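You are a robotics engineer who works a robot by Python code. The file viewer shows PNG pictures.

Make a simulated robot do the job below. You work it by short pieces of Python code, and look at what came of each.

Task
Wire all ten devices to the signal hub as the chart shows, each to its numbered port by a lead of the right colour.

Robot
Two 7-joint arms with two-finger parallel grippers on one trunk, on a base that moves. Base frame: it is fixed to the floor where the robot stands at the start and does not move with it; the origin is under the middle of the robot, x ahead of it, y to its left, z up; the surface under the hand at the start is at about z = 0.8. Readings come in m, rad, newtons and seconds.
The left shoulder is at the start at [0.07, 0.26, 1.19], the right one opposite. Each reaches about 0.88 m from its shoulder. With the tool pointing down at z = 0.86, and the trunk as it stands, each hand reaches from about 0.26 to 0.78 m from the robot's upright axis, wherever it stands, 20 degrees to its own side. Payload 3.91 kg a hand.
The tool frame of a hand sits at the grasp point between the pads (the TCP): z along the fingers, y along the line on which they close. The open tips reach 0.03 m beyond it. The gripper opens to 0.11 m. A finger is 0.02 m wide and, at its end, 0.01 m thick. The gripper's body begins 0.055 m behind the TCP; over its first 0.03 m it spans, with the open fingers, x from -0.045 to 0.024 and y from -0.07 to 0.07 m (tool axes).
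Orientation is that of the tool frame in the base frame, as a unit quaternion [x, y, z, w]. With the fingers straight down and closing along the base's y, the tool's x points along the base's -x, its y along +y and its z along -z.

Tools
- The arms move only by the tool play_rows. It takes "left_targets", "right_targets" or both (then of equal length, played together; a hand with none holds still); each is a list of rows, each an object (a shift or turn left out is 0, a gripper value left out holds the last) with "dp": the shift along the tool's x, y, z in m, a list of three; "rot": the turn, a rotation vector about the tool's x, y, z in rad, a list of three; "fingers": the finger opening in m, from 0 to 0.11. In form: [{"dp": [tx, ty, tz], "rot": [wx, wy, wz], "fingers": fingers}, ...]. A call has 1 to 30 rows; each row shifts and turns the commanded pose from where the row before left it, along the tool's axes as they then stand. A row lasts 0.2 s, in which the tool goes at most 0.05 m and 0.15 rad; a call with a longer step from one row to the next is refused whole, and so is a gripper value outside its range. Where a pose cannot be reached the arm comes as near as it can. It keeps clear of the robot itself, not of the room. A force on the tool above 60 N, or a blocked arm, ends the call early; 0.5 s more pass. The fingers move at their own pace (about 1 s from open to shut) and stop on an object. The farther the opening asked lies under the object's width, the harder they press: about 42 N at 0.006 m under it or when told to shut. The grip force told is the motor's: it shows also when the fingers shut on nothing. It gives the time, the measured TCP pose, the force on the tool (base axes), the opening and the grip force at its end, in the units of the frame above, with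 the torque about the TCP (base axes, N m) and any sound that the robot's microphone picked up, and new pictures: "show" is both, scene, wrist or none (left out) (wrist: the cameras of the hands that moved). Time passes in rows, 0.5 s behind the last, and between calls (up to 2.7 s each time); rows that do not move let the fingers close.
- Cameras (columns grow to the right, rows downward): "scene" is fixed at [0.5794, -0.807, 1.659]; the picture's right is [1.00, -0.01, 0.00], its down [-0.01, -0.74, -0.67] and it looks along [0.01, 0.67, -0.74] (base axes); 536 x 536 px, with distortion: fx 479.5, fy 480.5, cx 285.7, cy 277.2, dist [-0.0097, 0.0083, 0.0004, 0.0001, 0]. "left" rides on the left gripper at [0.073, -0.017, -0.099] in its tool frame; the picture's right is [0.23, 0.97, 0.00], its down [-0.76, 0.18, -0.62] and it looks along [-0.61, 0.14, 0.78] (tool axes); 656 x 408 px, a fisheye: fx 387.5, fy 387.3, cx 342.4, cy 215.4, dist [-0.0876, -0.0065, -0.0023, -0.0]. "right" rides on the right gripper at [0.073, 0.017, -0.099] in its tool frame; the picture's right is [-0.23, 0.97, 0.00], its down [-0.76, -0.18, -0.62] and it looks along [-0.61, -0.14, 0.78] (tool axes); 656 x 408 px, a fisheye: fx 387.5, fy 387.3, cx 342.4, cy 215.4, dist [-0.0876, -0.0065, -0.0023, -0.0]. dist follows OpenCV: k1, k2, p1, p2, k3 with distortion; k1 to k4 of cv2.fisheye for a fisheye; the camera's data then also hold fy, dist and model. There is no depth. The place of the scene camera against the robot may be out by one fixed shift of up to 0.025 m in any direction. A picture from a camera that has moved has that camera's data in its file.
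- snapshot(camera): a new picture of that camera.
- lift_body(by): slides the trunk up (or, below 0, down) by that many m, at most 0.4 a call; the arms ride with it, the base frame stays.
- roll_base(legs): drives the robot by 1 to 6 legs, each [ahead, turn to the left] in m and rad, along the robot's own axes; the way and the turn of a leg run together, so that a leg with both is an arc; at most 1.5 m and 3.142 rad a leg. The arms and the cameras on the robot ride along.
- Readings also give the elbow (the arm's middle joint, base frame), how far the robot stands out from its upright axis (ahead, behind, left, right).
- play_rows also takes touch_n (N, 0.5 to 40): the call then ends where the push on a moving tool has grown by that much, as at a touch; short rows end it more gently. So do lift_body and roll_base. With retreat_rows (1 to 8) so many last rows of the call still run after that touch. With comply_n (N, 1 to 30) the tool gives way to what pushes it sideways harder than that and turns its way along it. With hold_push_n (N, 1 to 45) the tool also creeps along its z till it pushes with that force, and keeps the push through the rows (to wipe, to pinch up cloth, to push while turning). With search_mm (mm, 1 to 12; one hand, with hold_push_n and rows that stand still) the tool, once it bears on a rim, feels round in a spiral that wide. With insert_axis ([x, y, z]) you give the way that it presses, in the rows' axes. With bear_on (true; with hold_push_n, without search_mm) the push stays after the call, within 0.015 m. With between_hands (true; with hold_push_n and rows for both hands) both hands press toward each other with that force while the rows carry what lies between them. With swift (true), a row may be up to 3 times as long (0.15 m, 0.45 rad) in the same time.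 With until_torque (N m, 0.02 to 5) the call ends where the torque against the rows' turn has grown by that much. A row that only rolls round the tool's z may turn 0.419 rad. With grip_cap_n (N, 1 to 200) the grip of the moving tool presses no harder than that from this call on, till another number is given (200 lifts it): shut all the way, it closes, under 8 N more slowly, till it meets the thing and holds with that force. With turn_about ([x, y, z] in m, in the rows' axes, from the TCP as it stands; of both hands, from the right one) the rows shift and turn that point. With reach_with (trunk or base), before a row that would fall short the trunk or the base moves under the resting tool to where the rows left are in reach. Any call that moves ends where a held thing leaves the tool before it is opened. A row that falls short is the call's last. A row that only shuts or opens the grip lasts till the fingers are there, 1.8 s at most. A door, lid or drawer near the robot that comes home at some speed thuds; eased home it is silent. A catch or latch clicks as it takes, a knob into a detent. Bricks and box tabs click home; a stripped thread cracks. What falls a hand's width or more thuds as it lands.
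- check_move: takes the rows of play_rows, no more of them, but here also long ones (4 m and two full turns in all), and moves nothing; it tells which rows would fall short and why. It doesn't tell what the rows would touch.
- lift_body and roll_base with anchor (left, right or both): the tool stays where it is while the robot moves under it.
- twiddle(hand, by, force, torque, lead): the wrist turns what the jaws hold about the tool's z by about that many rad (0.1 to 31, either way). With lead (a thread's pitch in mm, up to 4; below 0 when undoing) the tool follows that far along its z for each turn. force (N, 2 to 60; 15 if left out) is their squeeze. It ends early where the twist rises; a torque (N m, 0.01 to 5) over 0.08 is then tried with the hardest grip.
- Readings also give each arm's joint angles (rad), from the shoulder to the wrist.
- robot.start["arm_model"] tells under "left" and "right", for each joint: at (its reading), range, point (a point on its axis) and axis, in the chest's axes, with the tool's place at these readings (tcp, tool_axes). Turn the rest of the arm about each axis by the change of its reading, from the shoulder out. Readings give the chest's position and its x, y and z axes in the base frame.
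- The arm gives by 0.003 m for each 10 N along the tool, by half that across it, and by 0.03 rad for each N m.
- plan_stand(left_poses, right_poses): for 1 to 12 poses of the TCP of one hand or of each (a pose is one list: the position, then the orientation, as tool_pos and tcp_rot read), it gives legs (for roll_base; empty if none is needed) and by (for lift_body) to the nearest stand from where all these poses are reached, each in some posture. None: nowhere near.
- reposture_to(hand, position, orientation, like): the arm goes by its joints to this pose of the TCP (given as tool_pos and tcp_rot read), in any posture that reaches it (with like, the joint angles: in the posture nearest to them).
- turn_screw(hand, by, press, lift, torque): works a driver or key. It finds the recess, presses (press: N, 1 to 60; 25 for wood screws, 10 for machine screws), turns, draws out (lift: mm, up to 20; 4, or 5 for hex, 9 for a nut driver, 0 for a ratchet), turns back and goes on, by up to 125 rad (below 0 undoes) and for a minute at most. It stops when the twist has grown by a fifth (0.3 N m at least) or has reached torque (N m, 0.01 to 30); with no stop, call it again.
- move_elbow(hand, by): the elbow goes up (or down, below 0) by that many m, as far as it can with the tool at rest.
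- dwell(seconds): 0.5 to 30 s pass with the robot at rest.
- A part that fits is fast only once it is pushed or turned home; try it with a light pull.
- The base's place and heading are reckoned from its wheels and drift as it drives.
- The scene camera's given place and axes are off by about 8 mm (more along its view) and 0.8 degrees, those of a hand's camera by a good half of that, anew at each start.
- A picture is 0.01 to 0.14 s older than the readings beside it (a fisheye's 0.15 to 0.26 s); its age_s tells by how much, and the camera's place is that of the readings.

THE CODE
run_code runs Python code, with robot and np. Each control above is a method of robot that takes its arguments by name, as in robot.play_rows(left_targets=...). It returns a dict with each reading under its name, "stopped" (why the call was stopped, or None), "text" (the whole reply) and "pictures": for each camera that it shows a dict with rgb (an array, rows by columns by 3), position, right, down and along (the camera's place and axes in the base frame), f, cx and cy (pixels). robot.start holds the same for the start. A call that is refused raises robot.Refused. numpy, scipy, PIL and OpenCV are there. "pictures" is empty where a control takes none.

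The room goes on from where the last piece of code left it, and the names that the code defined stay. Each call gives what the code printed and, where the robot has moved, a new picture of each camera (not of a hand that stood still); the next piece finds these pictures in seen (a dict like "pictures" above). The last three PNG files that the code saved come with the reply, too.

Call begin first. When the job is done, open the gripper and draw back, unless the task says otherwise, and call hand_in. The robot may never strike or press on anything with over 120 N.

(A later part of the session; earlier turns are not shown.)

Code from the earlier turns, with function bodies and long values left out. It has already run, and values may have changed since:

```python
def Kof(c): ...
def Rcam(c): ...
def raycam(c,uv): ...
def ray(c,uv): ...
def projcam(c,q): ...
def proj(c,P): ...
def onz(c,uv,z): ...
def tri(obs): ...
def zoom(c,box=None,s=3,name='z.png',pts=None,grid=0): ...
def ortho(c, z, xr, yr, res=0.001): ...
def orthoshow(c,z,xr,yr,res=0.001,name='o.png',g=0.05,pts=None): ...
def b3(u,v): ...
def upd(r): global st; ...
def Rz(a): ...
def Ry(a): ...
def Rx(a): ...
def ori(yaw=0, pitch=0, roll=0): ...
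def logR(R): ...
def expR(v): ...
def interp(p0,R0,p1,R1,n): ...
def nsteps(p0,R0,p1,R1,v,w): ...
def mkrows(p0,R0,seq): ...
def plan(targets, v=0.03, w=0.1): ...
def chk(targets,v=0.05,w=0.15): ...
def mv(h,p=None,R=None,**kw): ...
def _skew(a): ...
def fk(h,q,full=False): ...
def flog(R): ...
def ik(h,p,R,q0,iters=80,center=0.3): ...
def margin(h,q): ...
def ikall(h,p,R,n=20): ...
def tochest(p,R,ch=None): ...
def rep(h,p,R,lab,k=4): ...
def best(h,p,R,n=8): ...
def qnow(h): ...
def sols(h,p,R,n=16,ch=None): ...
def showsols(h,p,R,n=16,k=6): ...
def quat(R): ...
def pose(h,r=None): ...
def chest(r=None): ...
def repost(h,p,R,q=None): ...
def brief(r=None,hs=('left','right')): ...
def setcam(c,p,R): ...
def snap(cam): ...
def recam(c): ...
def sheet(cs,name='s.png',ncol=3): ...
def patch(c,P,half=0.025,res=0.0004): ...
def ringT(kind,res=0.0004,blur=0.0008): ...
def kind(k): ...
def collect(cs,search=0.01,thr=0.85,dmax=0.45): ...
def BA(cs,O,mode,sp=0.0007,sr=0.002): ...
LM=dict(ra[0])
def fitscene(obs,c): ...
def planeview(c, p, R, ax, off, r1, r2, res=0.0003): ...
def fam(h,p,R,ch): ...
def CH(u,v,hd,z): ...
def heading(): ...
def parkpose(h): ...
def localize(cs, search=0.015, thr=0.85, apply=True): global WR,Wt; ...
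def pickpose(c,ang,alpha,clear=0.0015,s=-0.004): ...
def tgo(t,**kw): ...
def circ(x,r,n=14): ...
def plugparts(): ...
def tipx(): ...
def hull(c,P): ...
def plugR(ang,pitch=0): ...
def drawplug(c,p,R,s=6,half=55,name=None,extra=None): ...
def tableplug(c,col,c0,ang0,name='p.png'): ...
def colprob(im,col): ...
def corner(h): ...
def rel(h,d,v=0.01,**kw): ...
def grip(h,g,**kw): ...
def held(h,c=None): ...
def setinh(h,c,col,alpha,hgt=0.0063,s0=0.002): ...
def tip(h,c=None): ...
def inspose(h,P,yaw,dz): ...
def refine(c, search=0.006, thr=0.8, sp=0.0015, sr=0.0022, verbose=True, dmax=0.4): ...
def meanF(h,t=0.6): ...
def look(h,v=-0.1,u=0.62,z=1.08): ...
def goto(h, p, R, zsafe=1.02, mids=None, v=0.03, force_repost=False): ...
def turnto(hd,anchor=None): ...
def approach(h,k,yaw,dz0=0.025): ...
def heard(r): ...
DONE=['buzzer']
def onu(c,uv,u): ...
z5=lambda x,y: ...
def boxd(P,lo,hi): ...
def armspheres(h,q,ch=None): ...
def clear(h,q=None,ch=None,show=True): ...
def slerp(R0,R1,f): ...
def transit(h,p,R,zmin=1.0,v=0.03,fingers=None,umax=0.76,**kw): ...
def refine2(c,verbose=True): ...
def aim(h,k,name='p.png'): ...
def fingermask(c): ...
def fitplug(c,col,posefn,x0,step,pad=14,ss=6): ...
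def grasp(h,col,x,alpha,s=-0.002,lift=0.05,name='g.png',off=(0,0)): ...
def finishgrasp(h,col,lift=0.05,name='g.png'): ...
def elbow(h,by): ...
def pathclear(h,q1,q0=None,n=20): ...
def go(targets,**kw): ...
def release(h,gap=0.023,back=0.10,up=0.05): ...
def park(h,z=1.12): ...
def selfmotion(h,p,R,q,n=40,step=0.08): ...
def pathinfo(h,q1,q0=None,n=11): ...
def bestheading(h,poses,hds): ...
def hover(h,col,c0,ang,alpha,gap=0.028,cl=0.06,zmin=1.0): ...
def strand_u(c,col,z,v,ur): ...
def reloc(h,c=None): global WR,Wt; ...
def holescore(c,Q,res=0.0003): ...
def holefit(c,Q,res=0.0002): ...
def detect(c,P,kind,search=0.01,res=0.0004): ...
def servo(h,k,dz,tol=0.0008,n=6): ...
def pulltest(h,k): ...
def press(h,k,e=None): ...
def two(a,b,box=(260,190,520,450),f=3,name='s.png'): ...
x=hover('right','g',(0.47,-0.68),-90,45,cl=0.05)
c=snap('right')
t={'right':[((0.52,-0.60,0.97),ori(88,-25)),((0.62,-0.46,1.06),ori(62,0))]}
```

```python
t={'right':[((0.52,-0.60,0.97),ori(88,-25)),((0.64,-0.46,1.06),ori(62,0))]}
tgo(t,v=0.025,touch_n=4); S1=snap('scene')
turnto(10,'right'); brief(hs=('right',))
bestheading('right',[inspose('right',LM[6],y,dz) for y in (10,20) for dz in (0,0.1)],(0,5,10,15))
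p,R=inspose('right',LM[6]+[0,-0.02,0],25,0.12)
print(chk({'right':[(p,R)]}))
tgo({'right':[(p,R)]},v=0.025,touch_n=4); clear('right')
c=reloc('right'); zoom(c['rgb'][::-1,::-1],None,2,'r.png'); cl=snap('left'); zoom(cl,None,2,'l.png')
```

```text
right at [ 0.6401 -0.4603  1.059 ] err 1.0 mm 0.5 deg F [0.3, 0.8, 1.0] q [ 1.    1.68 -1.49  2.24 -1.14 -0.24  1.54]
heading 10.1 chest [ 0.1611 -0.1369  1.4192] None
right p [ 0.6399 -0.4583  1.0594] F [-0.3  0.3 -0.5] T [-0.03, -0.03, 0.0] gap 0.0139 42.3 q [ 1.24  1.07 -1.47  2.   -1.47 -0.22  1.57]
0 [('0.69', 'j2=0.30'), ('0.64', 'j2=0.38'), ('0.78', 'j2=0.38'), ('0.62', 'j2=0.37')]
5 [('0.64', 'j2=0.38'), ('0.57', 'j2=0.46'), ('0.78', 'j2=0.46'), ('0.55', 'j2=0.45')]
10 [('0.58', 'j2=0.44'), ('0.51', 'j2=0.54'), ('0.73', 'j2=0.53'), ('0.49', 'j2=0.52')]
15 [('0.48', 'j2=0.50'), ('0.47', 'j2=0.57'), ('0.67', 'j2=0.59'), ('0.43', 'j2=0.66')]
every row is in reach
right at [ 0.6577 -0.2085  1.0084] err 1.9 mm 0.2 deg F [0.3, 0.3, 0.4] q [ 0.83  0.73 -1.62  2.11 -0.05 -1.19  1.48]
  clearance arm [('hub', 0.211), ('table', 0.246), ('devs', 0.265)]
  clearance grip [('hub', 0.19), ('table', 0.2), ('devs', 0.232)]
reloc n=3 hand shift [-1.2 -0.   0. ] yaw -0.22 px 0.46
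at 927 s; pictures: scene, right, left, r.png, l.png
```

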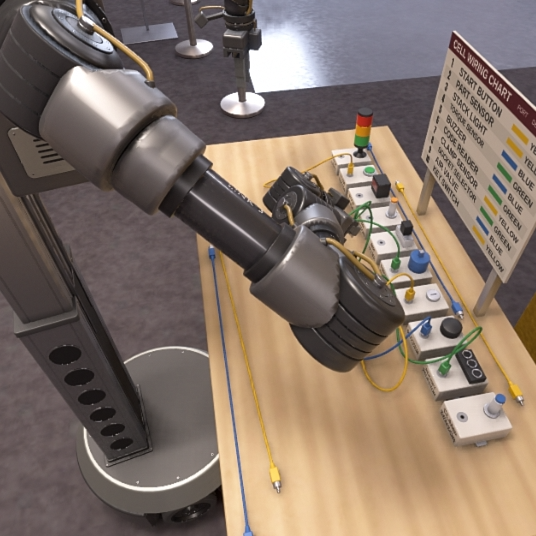

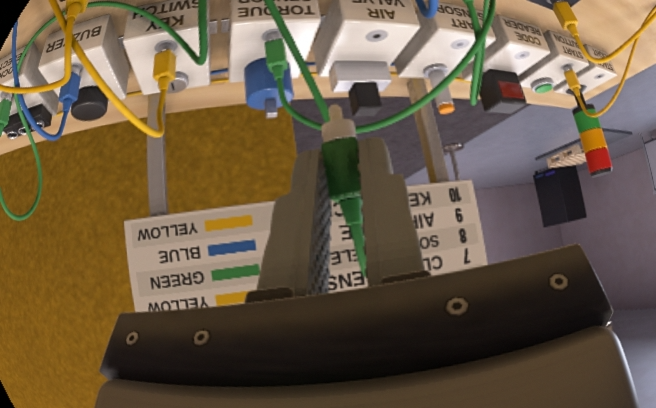

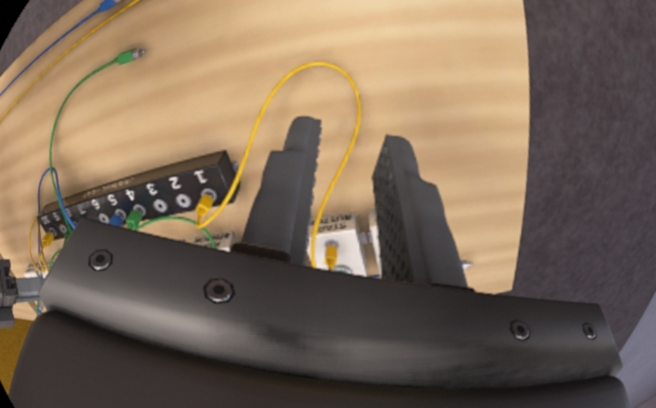

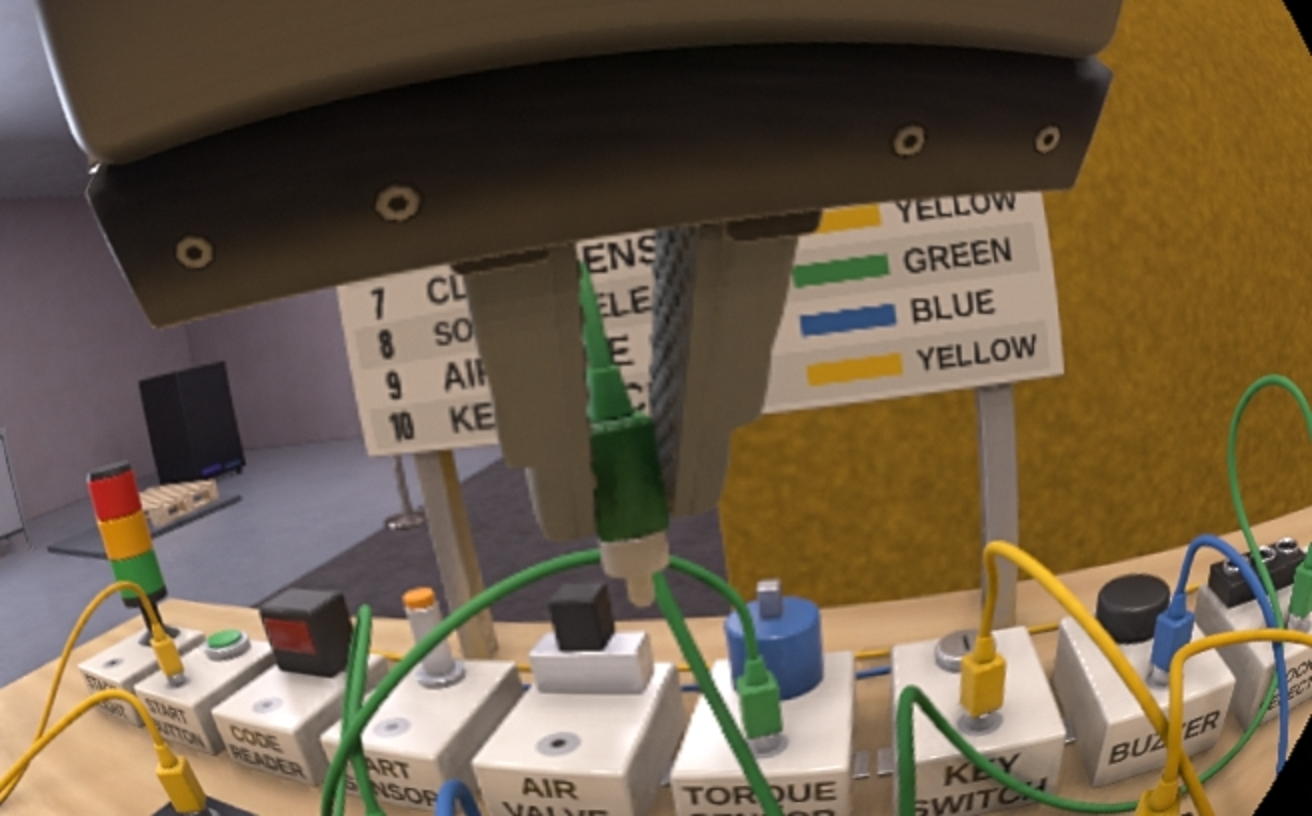

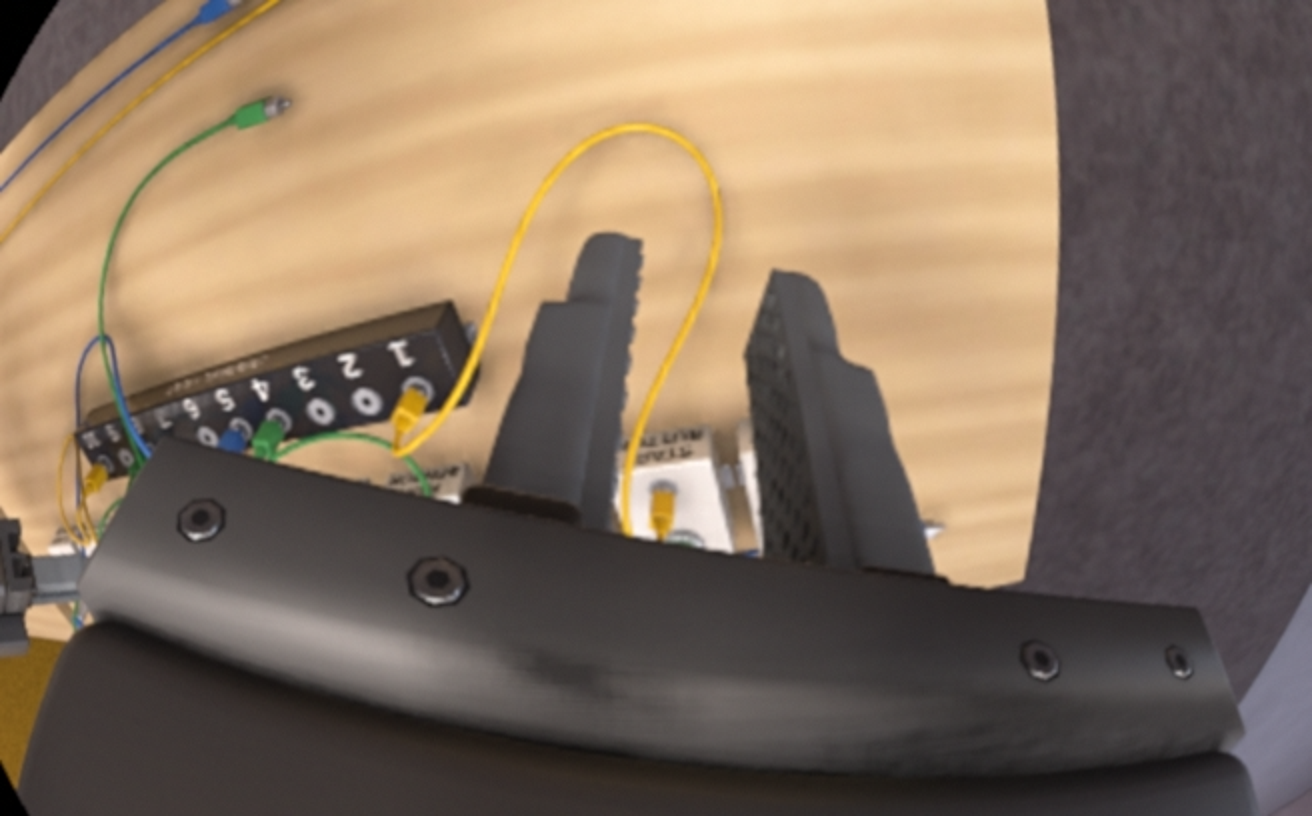

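```python
p,R=inspose('right',LM[6]+[-0.02,-0.10,0],45,0.13)
p2,R2=inspose('right',LM[6]+[-0.0,-0.035,0],38,0.075)
print(chk({'right':[(p,R),(p2,R2)]}))
tgo({'right':[(p,R)]},v=0.015,touch_n=3); c1=snap('right'); l1=snap('left')
tgo({'right':[(p2,R2)]},v=0.012,touch_n=3); clear('right')
c=reloc('right'); cl=snap('left'); sheet([c1['rgb'][::-1,::-1],c['rgb'][::-1,::-1],l1,cl],'s.png',2)
```

```text
every row is in reach
right at [ 0.6437 -0.2913  1.0186] err 2.0 mm 0.4 deg F [0.7, 0.4, -0.4] q [ 0.87  1.06 -1.64  2.16 -0.14 -0.67  1.27]
right at [ 0.6633 -0.2261  0.9615] err 2.7 mm 0.1 deg F [-0.3, 0.0, -0.5] q [ 0.78  0.81 -1.63  1.97  0.01 -0.82  1.25]
  clearance arm [('hub', 0.163), ('table', 0.199), ('devs', 0.219)]
  clearance grip [('hub', 0.143), ('table', 0.153), ('devs', 0.181)]
reloc: too few rings 2
at 935 s; pictures: scene, right, s.png
```

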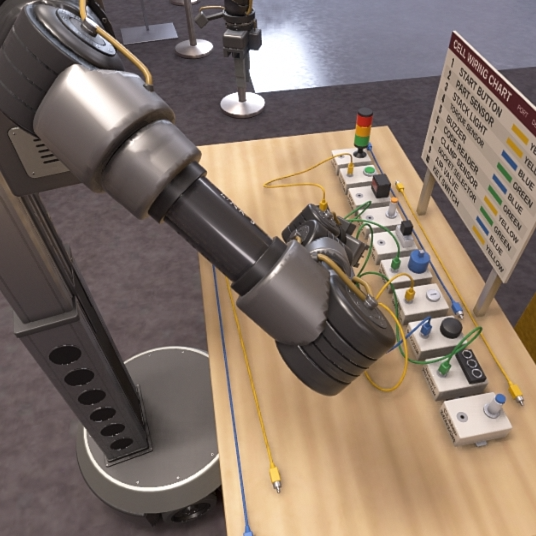

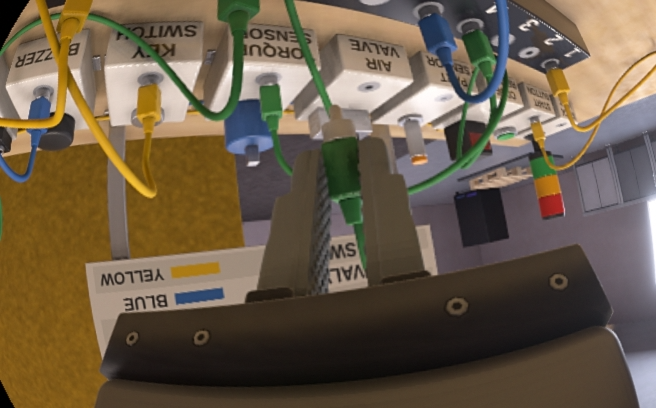

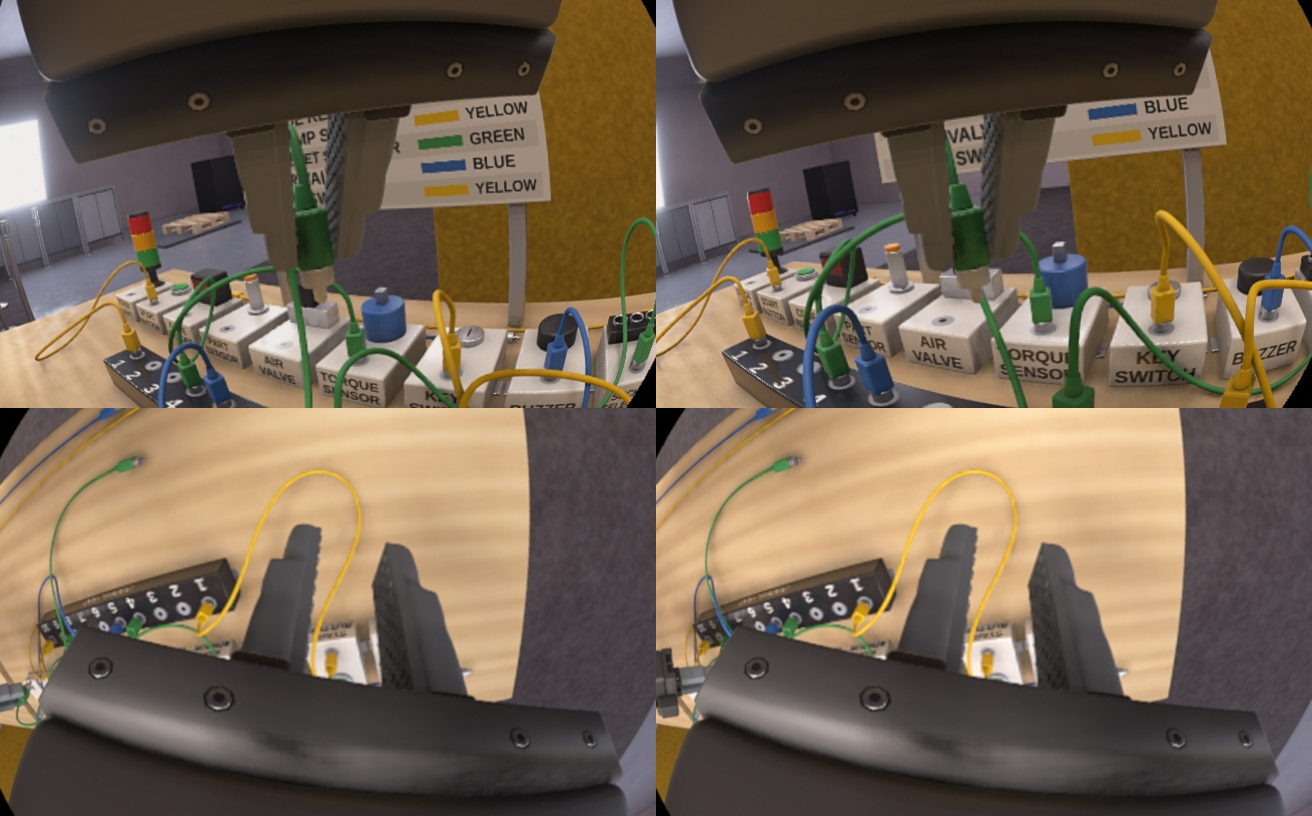

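```python
p,R=inspose('right',LM[6],18,0.07); p2,R2=inspose('right',LM[6],15,0.03)
tgo({'right':[(p,R),(p2,R2)]},v=0.01,touch_n=3); clear('right')
c=reloc('right'); zoom(c['rgb'][::-1,::-1],None,2,'r.png')
```

```text
right at [ 0.656  -0.1855  0.9202] err 3.2 mm 0.1 deg F [0.6, 1.2, -0.5] q [ 0.7   0.53 -1.76  1.81  0.54 -1.19  1.15]
  clearance arm [('hub', 0.128), ('table', 0.158), ('devs', 0.205)]
  clearance grip [('hub', 0.104), ('table', 0.112), ('devs', 0.178)]
reloc n=4 hand shift [ 1.7 -0.3  0. ] yaw 0.45 px 0.11
at 939 s; pictures: scene, right, r.png
```

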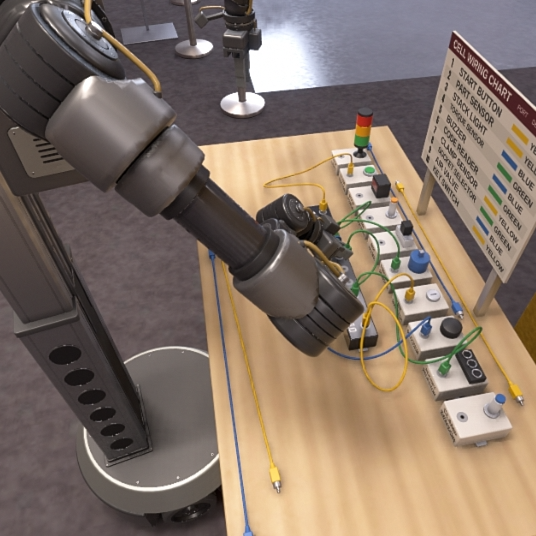

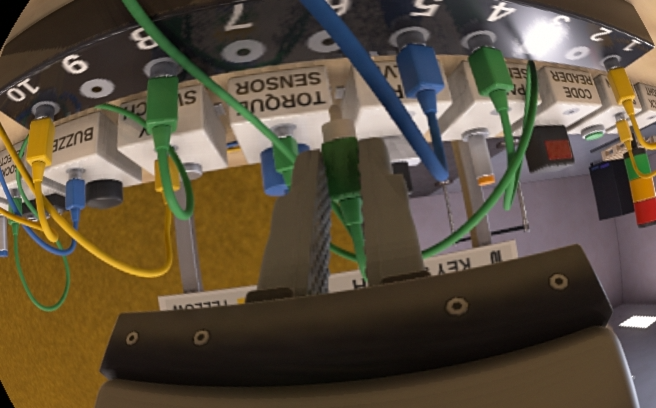

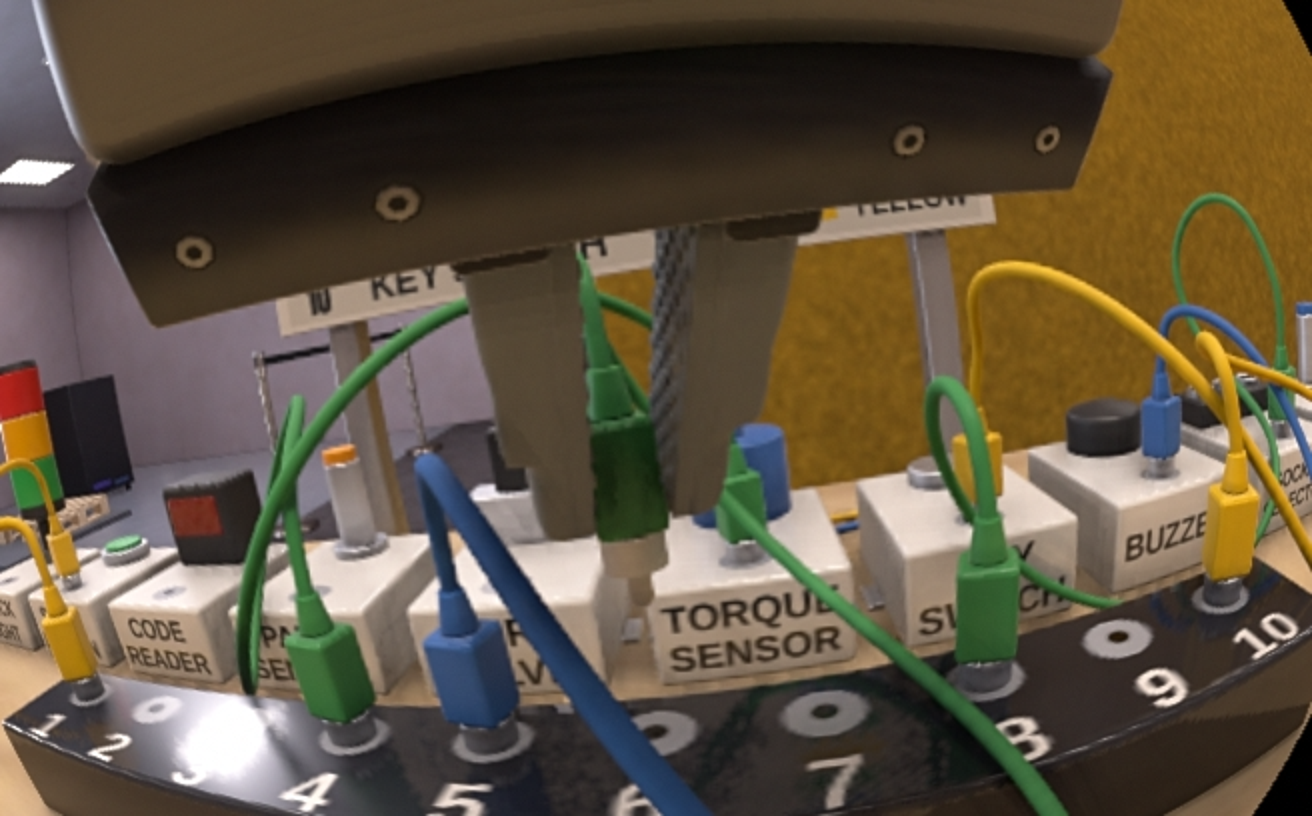

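```python
e,c=approach('right',6,15)
zoom(c['rgb'][::-1,::-1],None,2,'r.png')
```

```text
socket-tip [  0.8  -0.4 -24. ] rings [2, 'code', 'air', 6, 7, 9] corr [-0.4 -0.6  0. ] px 0.24 tilt 0.4
  socket-tip [  1.3  -0.4 -10.1] rings [2, 'code', 6, 7, 9] corr [-0.1 -0.1  0. ] px 0.32 tilt 0.4
  socket-tip [-0.1 -0.2 -5.9] rings ['code', 6, 7, 9] corr [-0.2  0.5 -1.5] px 0.11 tilt 0.4
at 942 s; pictures: scene, right, p.png, r.png
```

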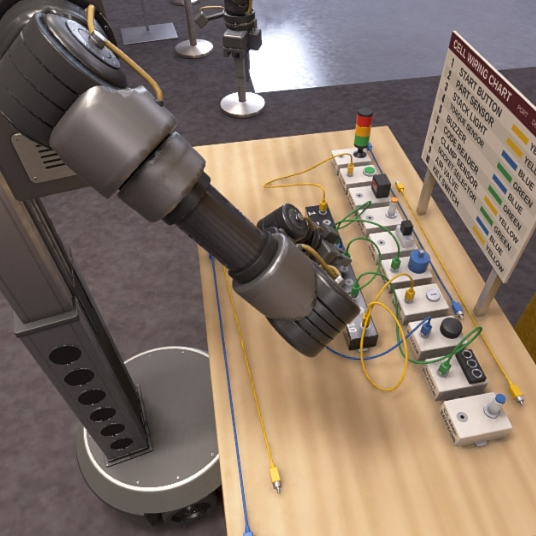

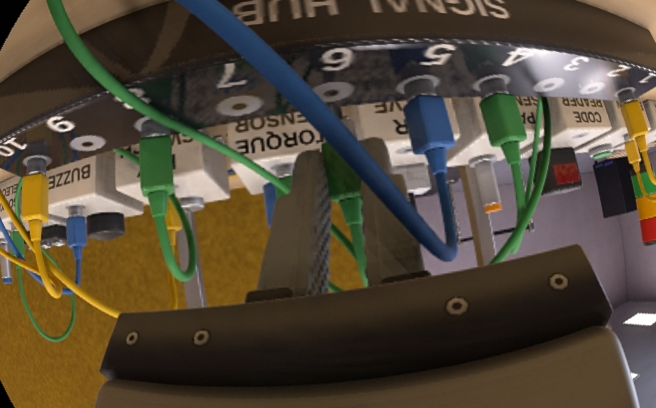

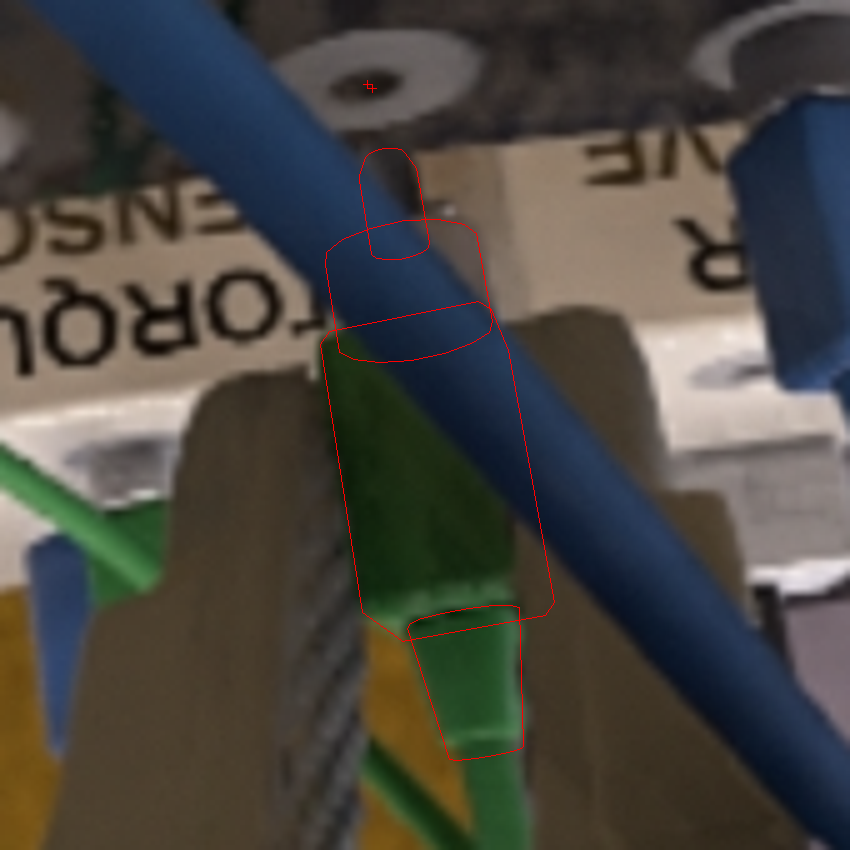

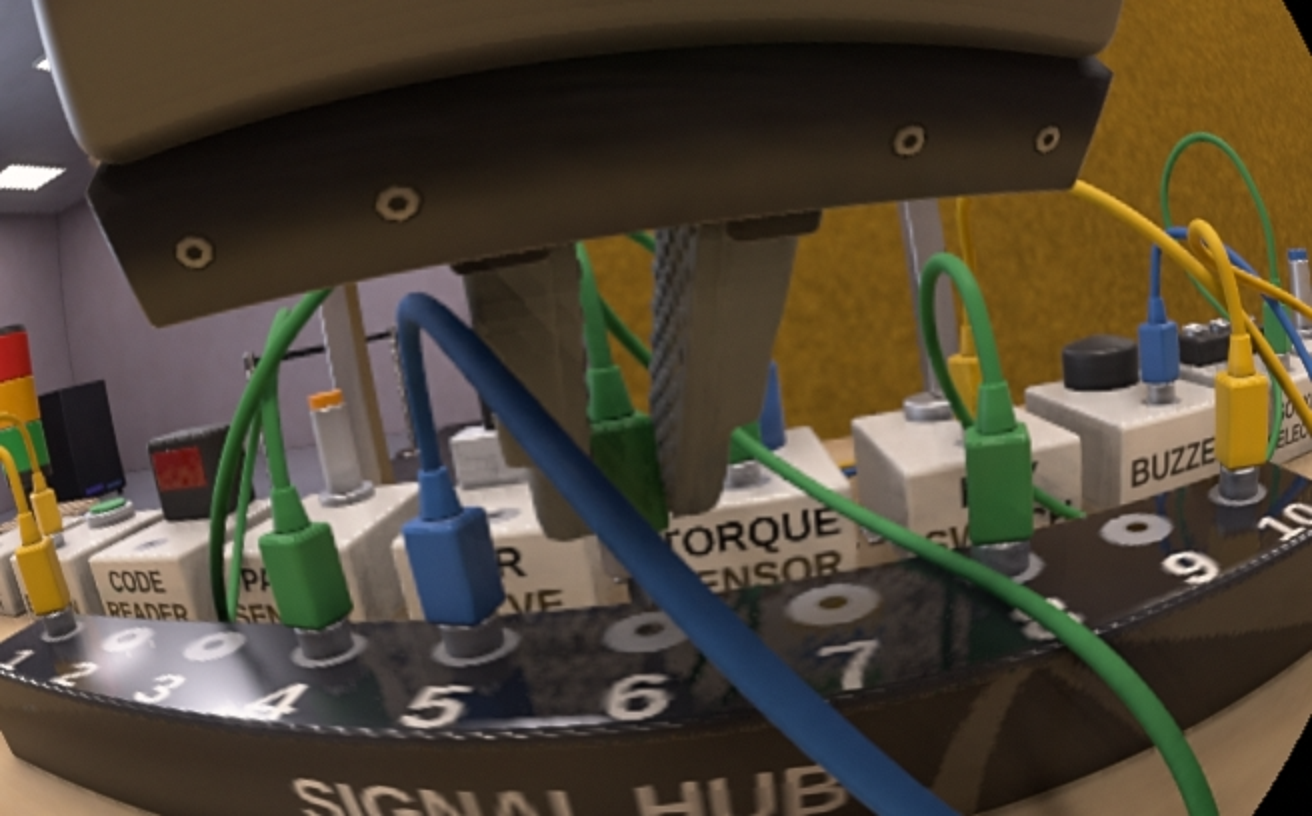

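```python
press('right',6,e); release('right')
```

```text
joint margin 0.76
  socket-tip [0.4 0.1 3.9] rings [2, 'code', 7, 9] corr [0.1 0.4 0.8] px 0.10 tilt 0.4
touch F [-1.5  0.4 -3.1] []
  socket-tip [ 0.5 -0.   9.5] rings [2, 3, 'code', 7, 9] corr [-0.6  0.2  1. ] px 0.15 tilt 0.6
push F [-4.  -2.5 13.2] ['heard: snap'] None
pull F [-1.3 -0.3 -3.8] rise 0.3 mm []
  socket-tip [ 0.5 -0.   9.5] rings [2, 3, 'code', 7, 9] corr [-0.5  0.2  1. ] px 0.11 tilt 0.1
right p [ 0.6584 -0.1835  0.878 ] F [-0.8 -0.2 -0.1] T [0.03, 0.02, 0.01] gap 0.0227 0.0 q [ 0.66  0.5  -1.77  1.7   0.54 -1.12  1.19]
right p [ 0.6067 -0.197   1.002 ] F [-0.5  0.2 -0.1] T [0.02, 0.01, 0.0] gap 0.0227 0.0 q [ 0.59  0.51 -1.52  2.17  1.01 -1.68  0.45]
  clearance arm [('hub', 0.231), ('table', 0.241), ('devs', 0.296)]
  clearance grip [('hub', 0.206), ('table', 0.229), ('devs', 0.268)]
at 961 s; pictures: scene, right, p.png, s.png
```

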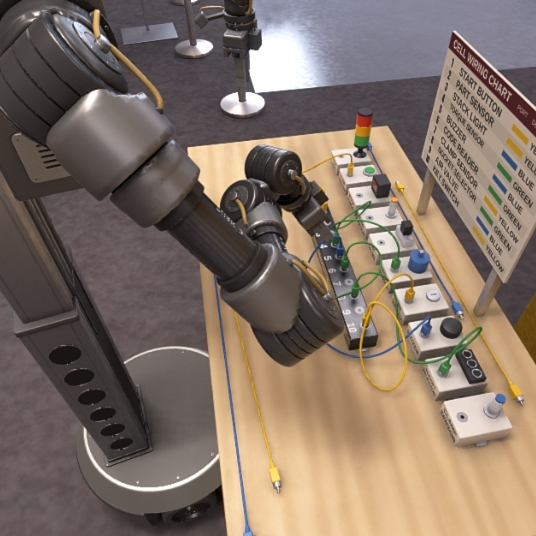

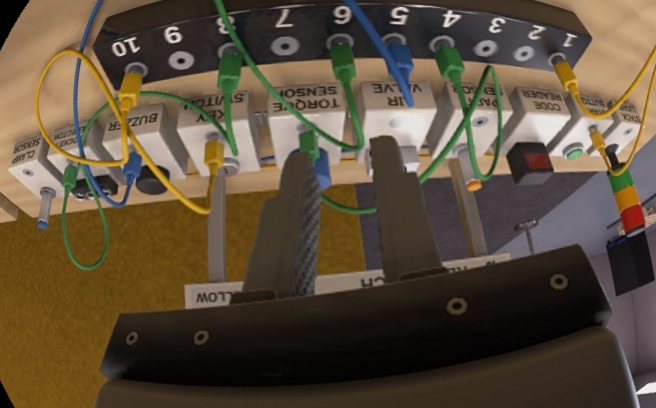

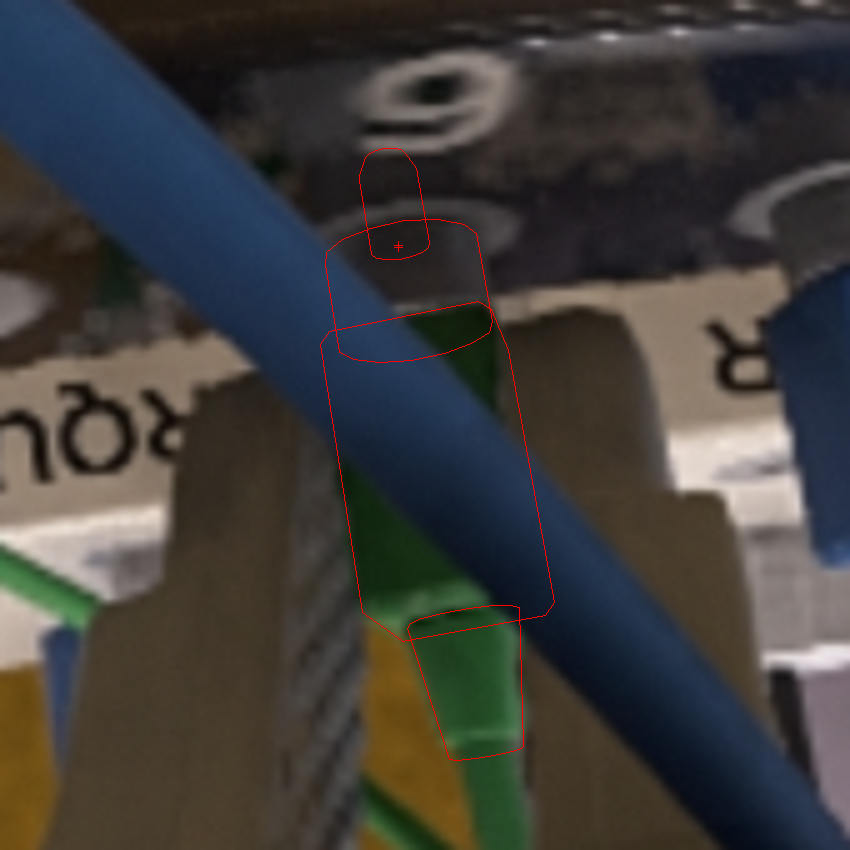

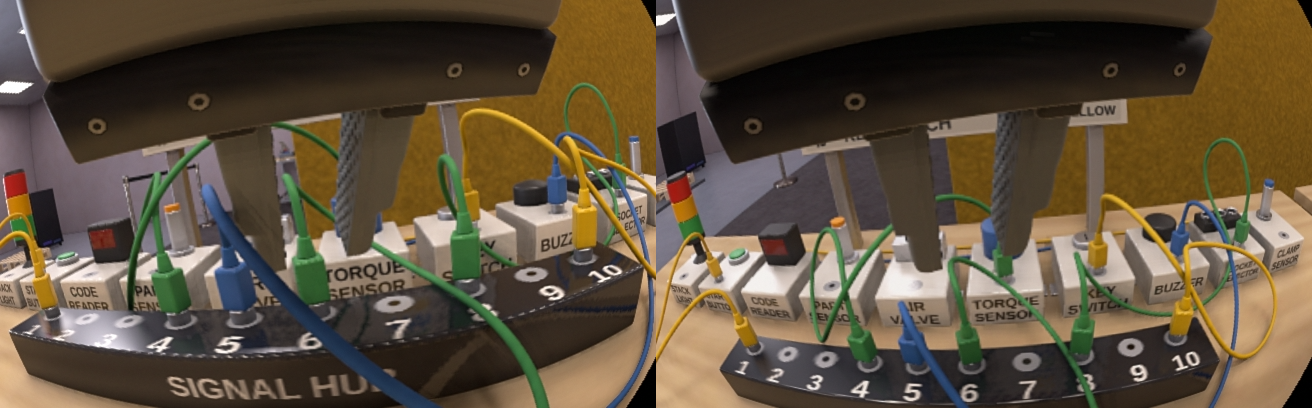

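```python
park('right'); turnto(-45); c=reloc('left')
S=snap('scene'); orthoshow(S,0.807,(0.3,1.05),(-0.8,0.5),0.0008,'o.png')
```

```text
park path clearance [0.2313 0.2065] zmin 1.00
right p [ 0.628  -0.3595  1.1189] F [-0.  -0.1  0.4] T [0.0, 0.01, 0.01] gap 0.0227 0.0 q [ 1.84  0.78 -2.09  2.2  -1.19 -0.04  2.33]
heading -44.9 chest [ 0.1615 -0.1394  1.4146] None
reloc: too few rings 2
at 967 s; pictures: scene, right, left, o.png
```

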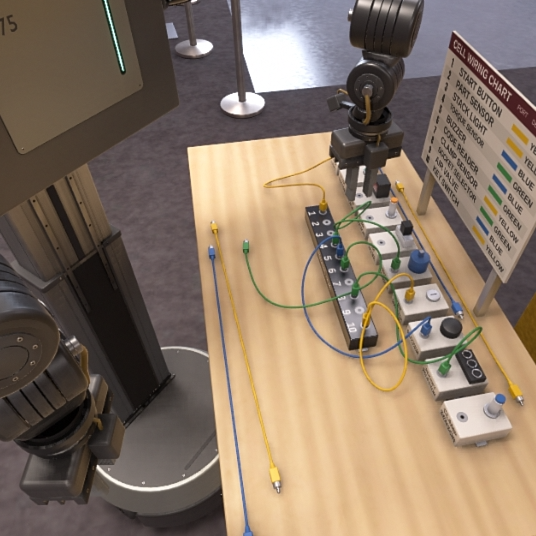

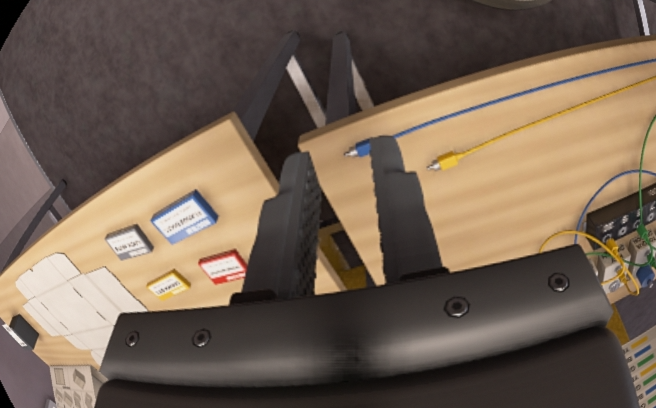

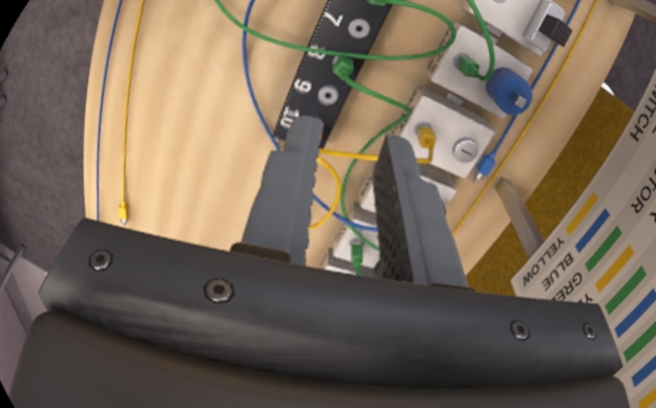

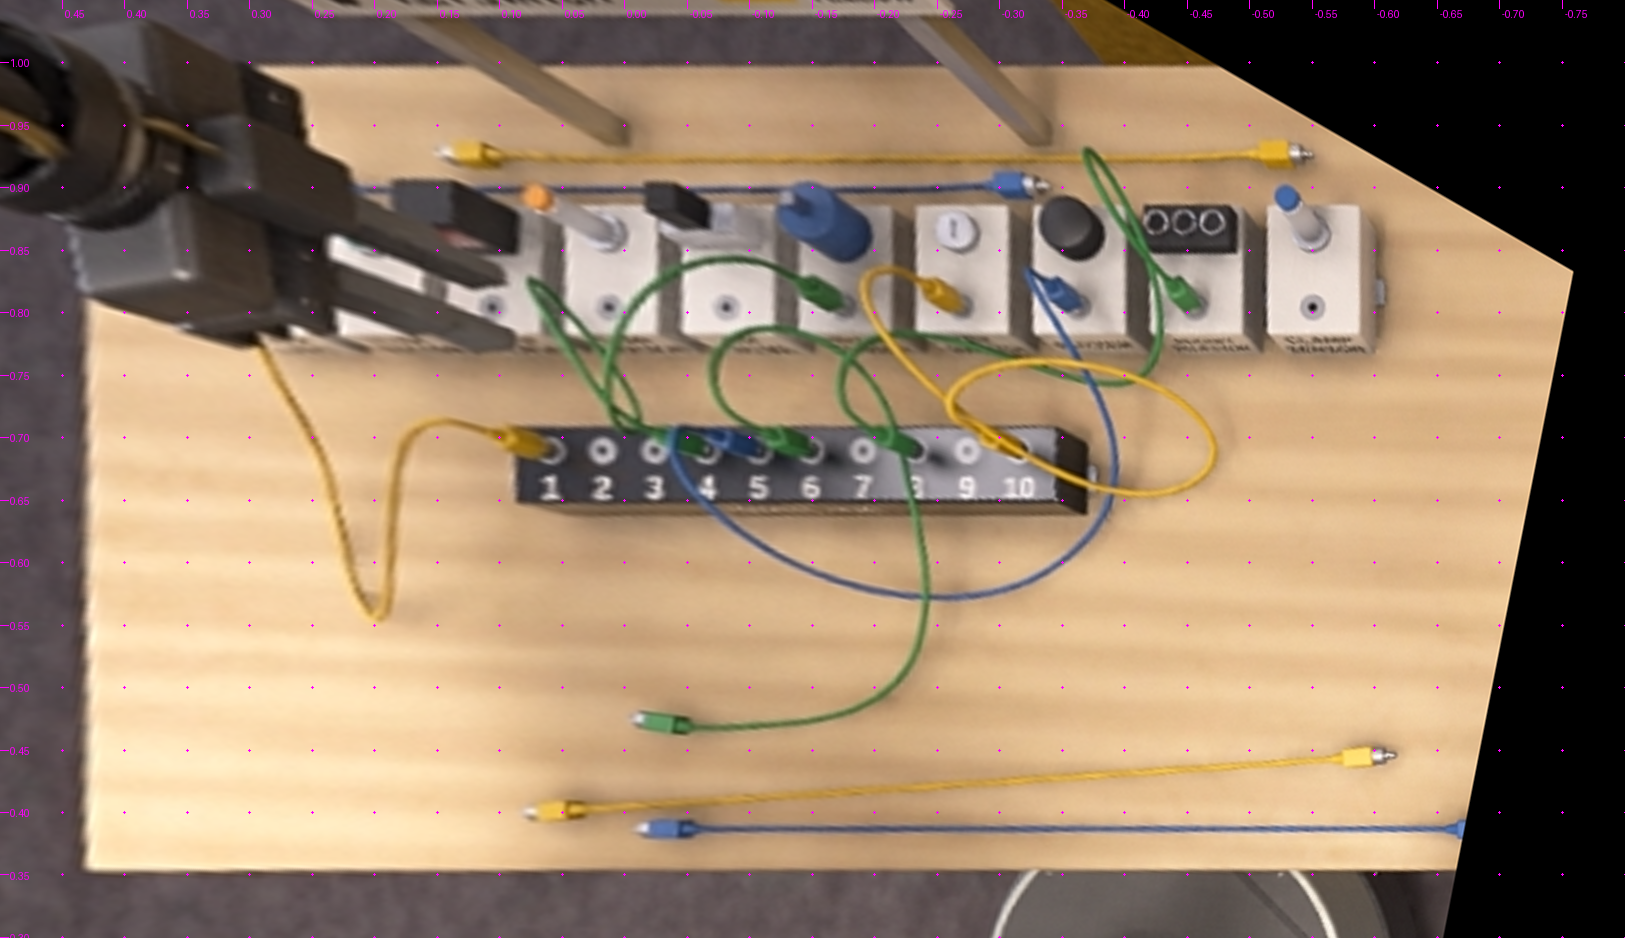

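```python
bestheading('left',[pickpose((0.471,-0.028),83,45),pickpose((0.471,-0.028),83,45,0.06),pickpose((0.471,-0.028),83,40),inspose('left',LM['code'],-18,0)],(-10,-20,-30,-45,-55,-65,-75))
```

```text
-10 [('-1.00', None), ('-1.00', None), ('0.02', 'j2=-0.31'), ('0.97', 'j2=0.82')]
-20 [('0.02', 'j2=-0.23'), ('0.03', 'j2=-0.24'), ('0.05', 'j2=-0.17'), ('0.85', 'j2=1.01')]
-30 [('0.07', 'j2=-0.09'), ('0.09', 'j2=-0.10'), ('0.10', 'j2=-0.03'), ('0.78', 'j2=1.16')]
-45 [('0.14', 'j2=0.13'), ('0.13', 'j2=0.12'), ('0.16', 'j2=0.18'), ('0.61', 'j2=1.30')]
-55 [('0.19', 'j2=0.27'), ('0.17', 'j2=0.27'), ('0.20', 'j2=0.33'), ('0.34', 'j2=1.30')]
-65 [('0.24', 'j2=0.41'), ('0.20', 'j2=0.42'), ('0.26', 'j2=0.46'), ('0.17', 'j2=1.23')]
-75 [('0.31', 'j2=0.54'), ('0.17', 'j2=0.56'), ('0.33', 'j2=0.59'), ('0.14', 'j2=1.09')]
at 967 s; pictures: none, as the robot has not moved
```

```python
turnto(-53); c=reloc('left')
x=hover('left','g',(0.471,-0.028),83,45,cl=0.05)
c=snap('left'); zoom(c,None,2,'l.png')
```

```text
heading -53.1 chest [ 0.1615 -0.1386  1.4126] None
reloc: too few rings 1
margin 0.18 [ 0.8793  0.2463 -2.3725  1.7368 -1.2897 -0.2257  2.5219]
  clearance arm [('table', 0.068), ('hub', 0.151), ('chart', 0.21)]
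  clearance grip [('table', 0.039), ('hub', 0.117), ('devs', 0.247)]
left at [ 0.469  -0.0457  0.8777] err 1.1 mm 0.9 deg F [-0.4, -0.5, 0.6] q [ 1.    0.22 -2.46  1.95 -1.23 -0.2   2.69]
  clearance arm [('table', 0.117), ('hub', 0.173), ('chart', 0.198)]
  clearance grip [('table', 0.088), ('hub', 0.131), ('devs', 0.253)]
plug [ 0.4715 -0.0326 81.3341] cover 0.85
at 978 s; pictures: scene, right, left, p.png, l.png
```

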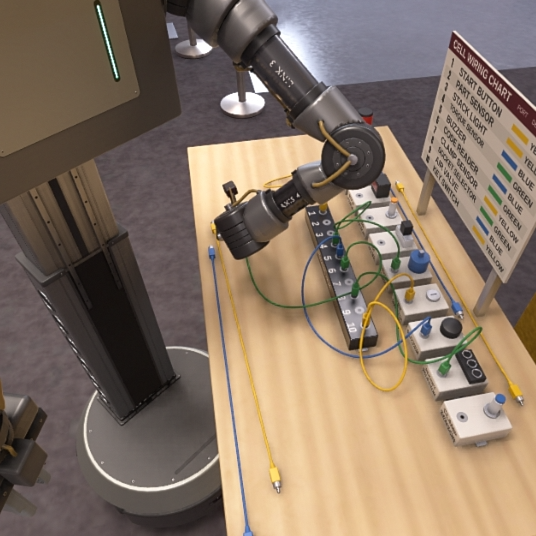

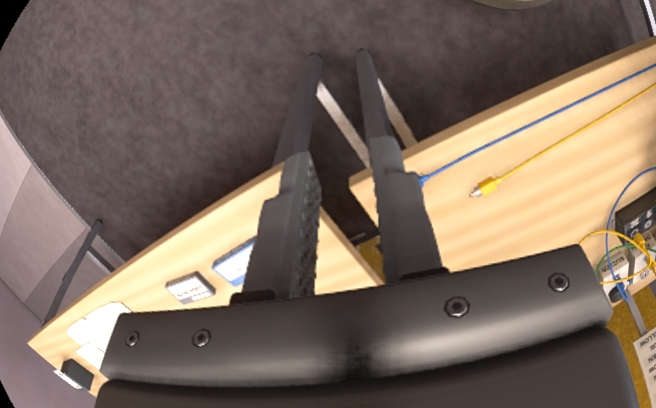

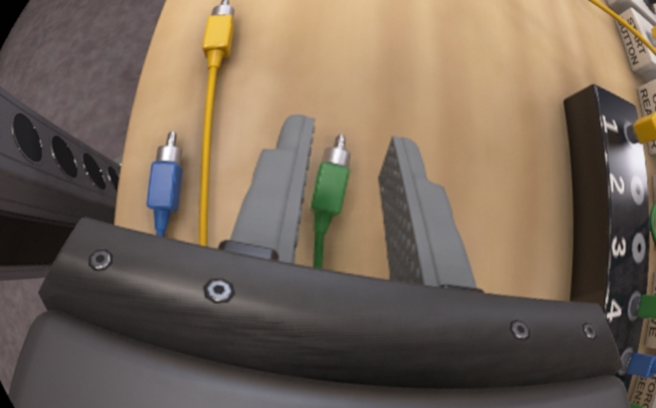

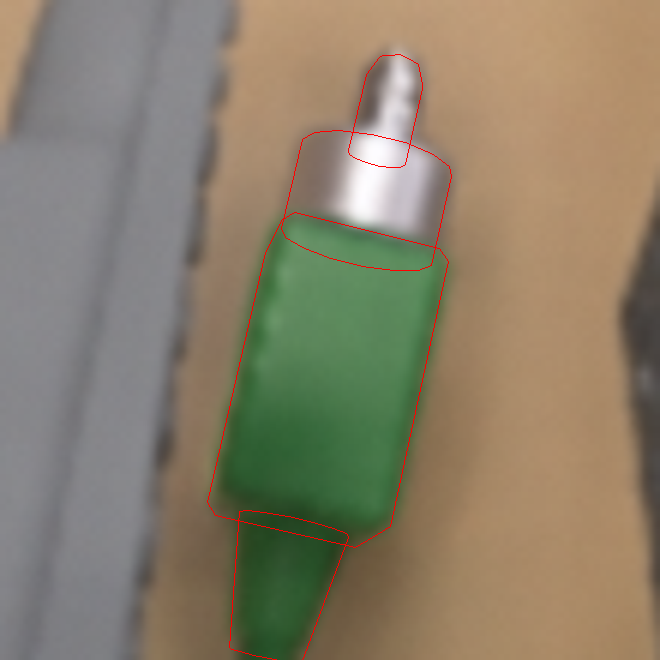

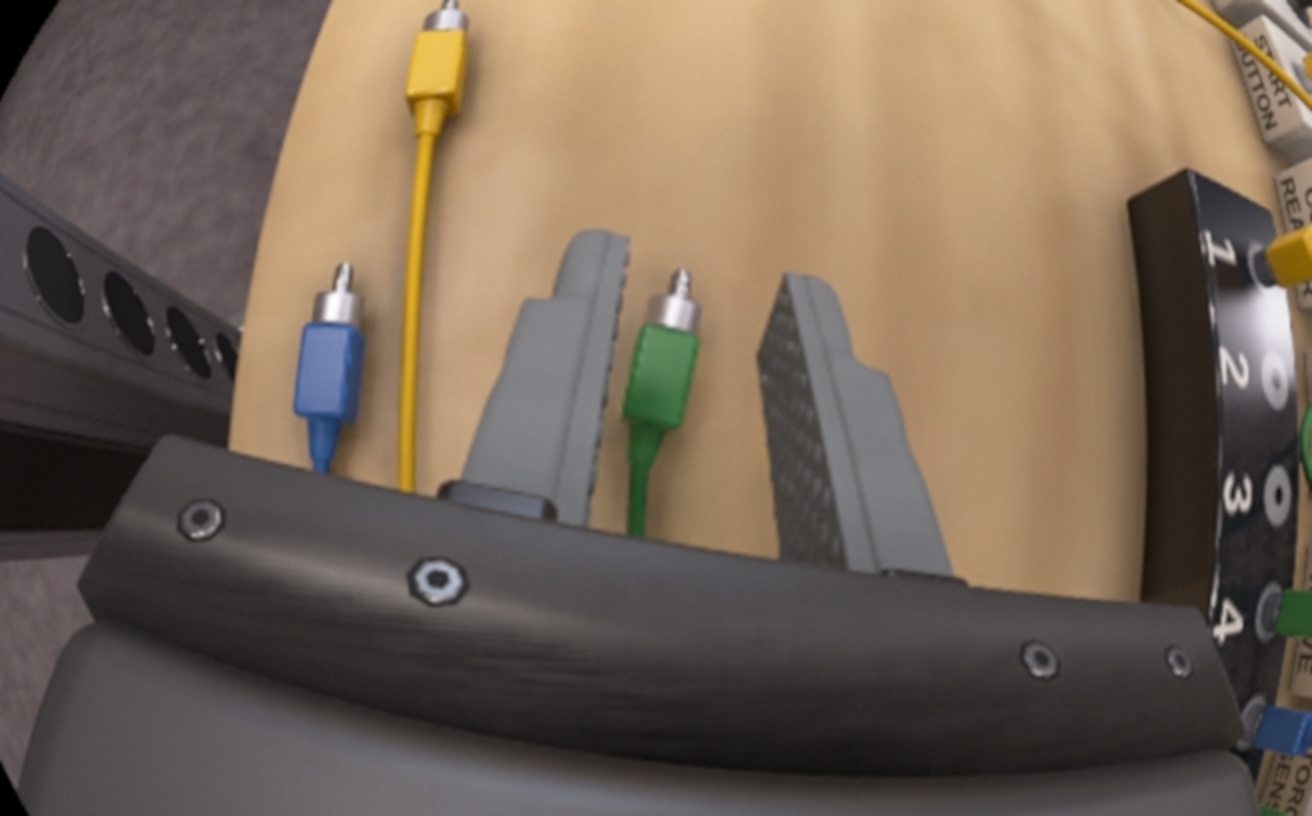

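```python
grasp('left','g',x,45,lift=0.04)
for t in [{'left':[((0.53,-0.03,0.94),ori(-88,-22)),((0.60,-0.02,1.0),ori(-70,0))]},
          {'left':[((0.54,-0.03,0.94),ori(-85,-22))]}]:
    print(chk(t))
```

```text
plug [ 0.4714 -0.0326 80.9248] cover 0.81
plug [ 0.4705 -0.0327 80.6034] cover 0.82
touch True corner height -0.1 mm F [0.3, 0.0, -0.3]
left p [ 0.4695 -0.0494  0.8288] F [-0.3  0.2 -0.2] T [0.01, 0.01, 0.04] gap 0.0139 42.3 q [ 0.9   0.19 -2.44  1.72 -1.25 -0.21  2.52]
in hand: s=2.5 mm cover 0.83
left p [ 0.4691 -0.0489  0.8684] F [ 0.3 -0.2 -0.2] T [0.0, 0.0, 0.0] gap 0.0139 42.1 q [ 0.95  0.22 -2.41  1.9  -1.31 -0.22  2.64]
every row is in reach
every row is in reach
at 987 s; pictures: scene, left, g.png
```

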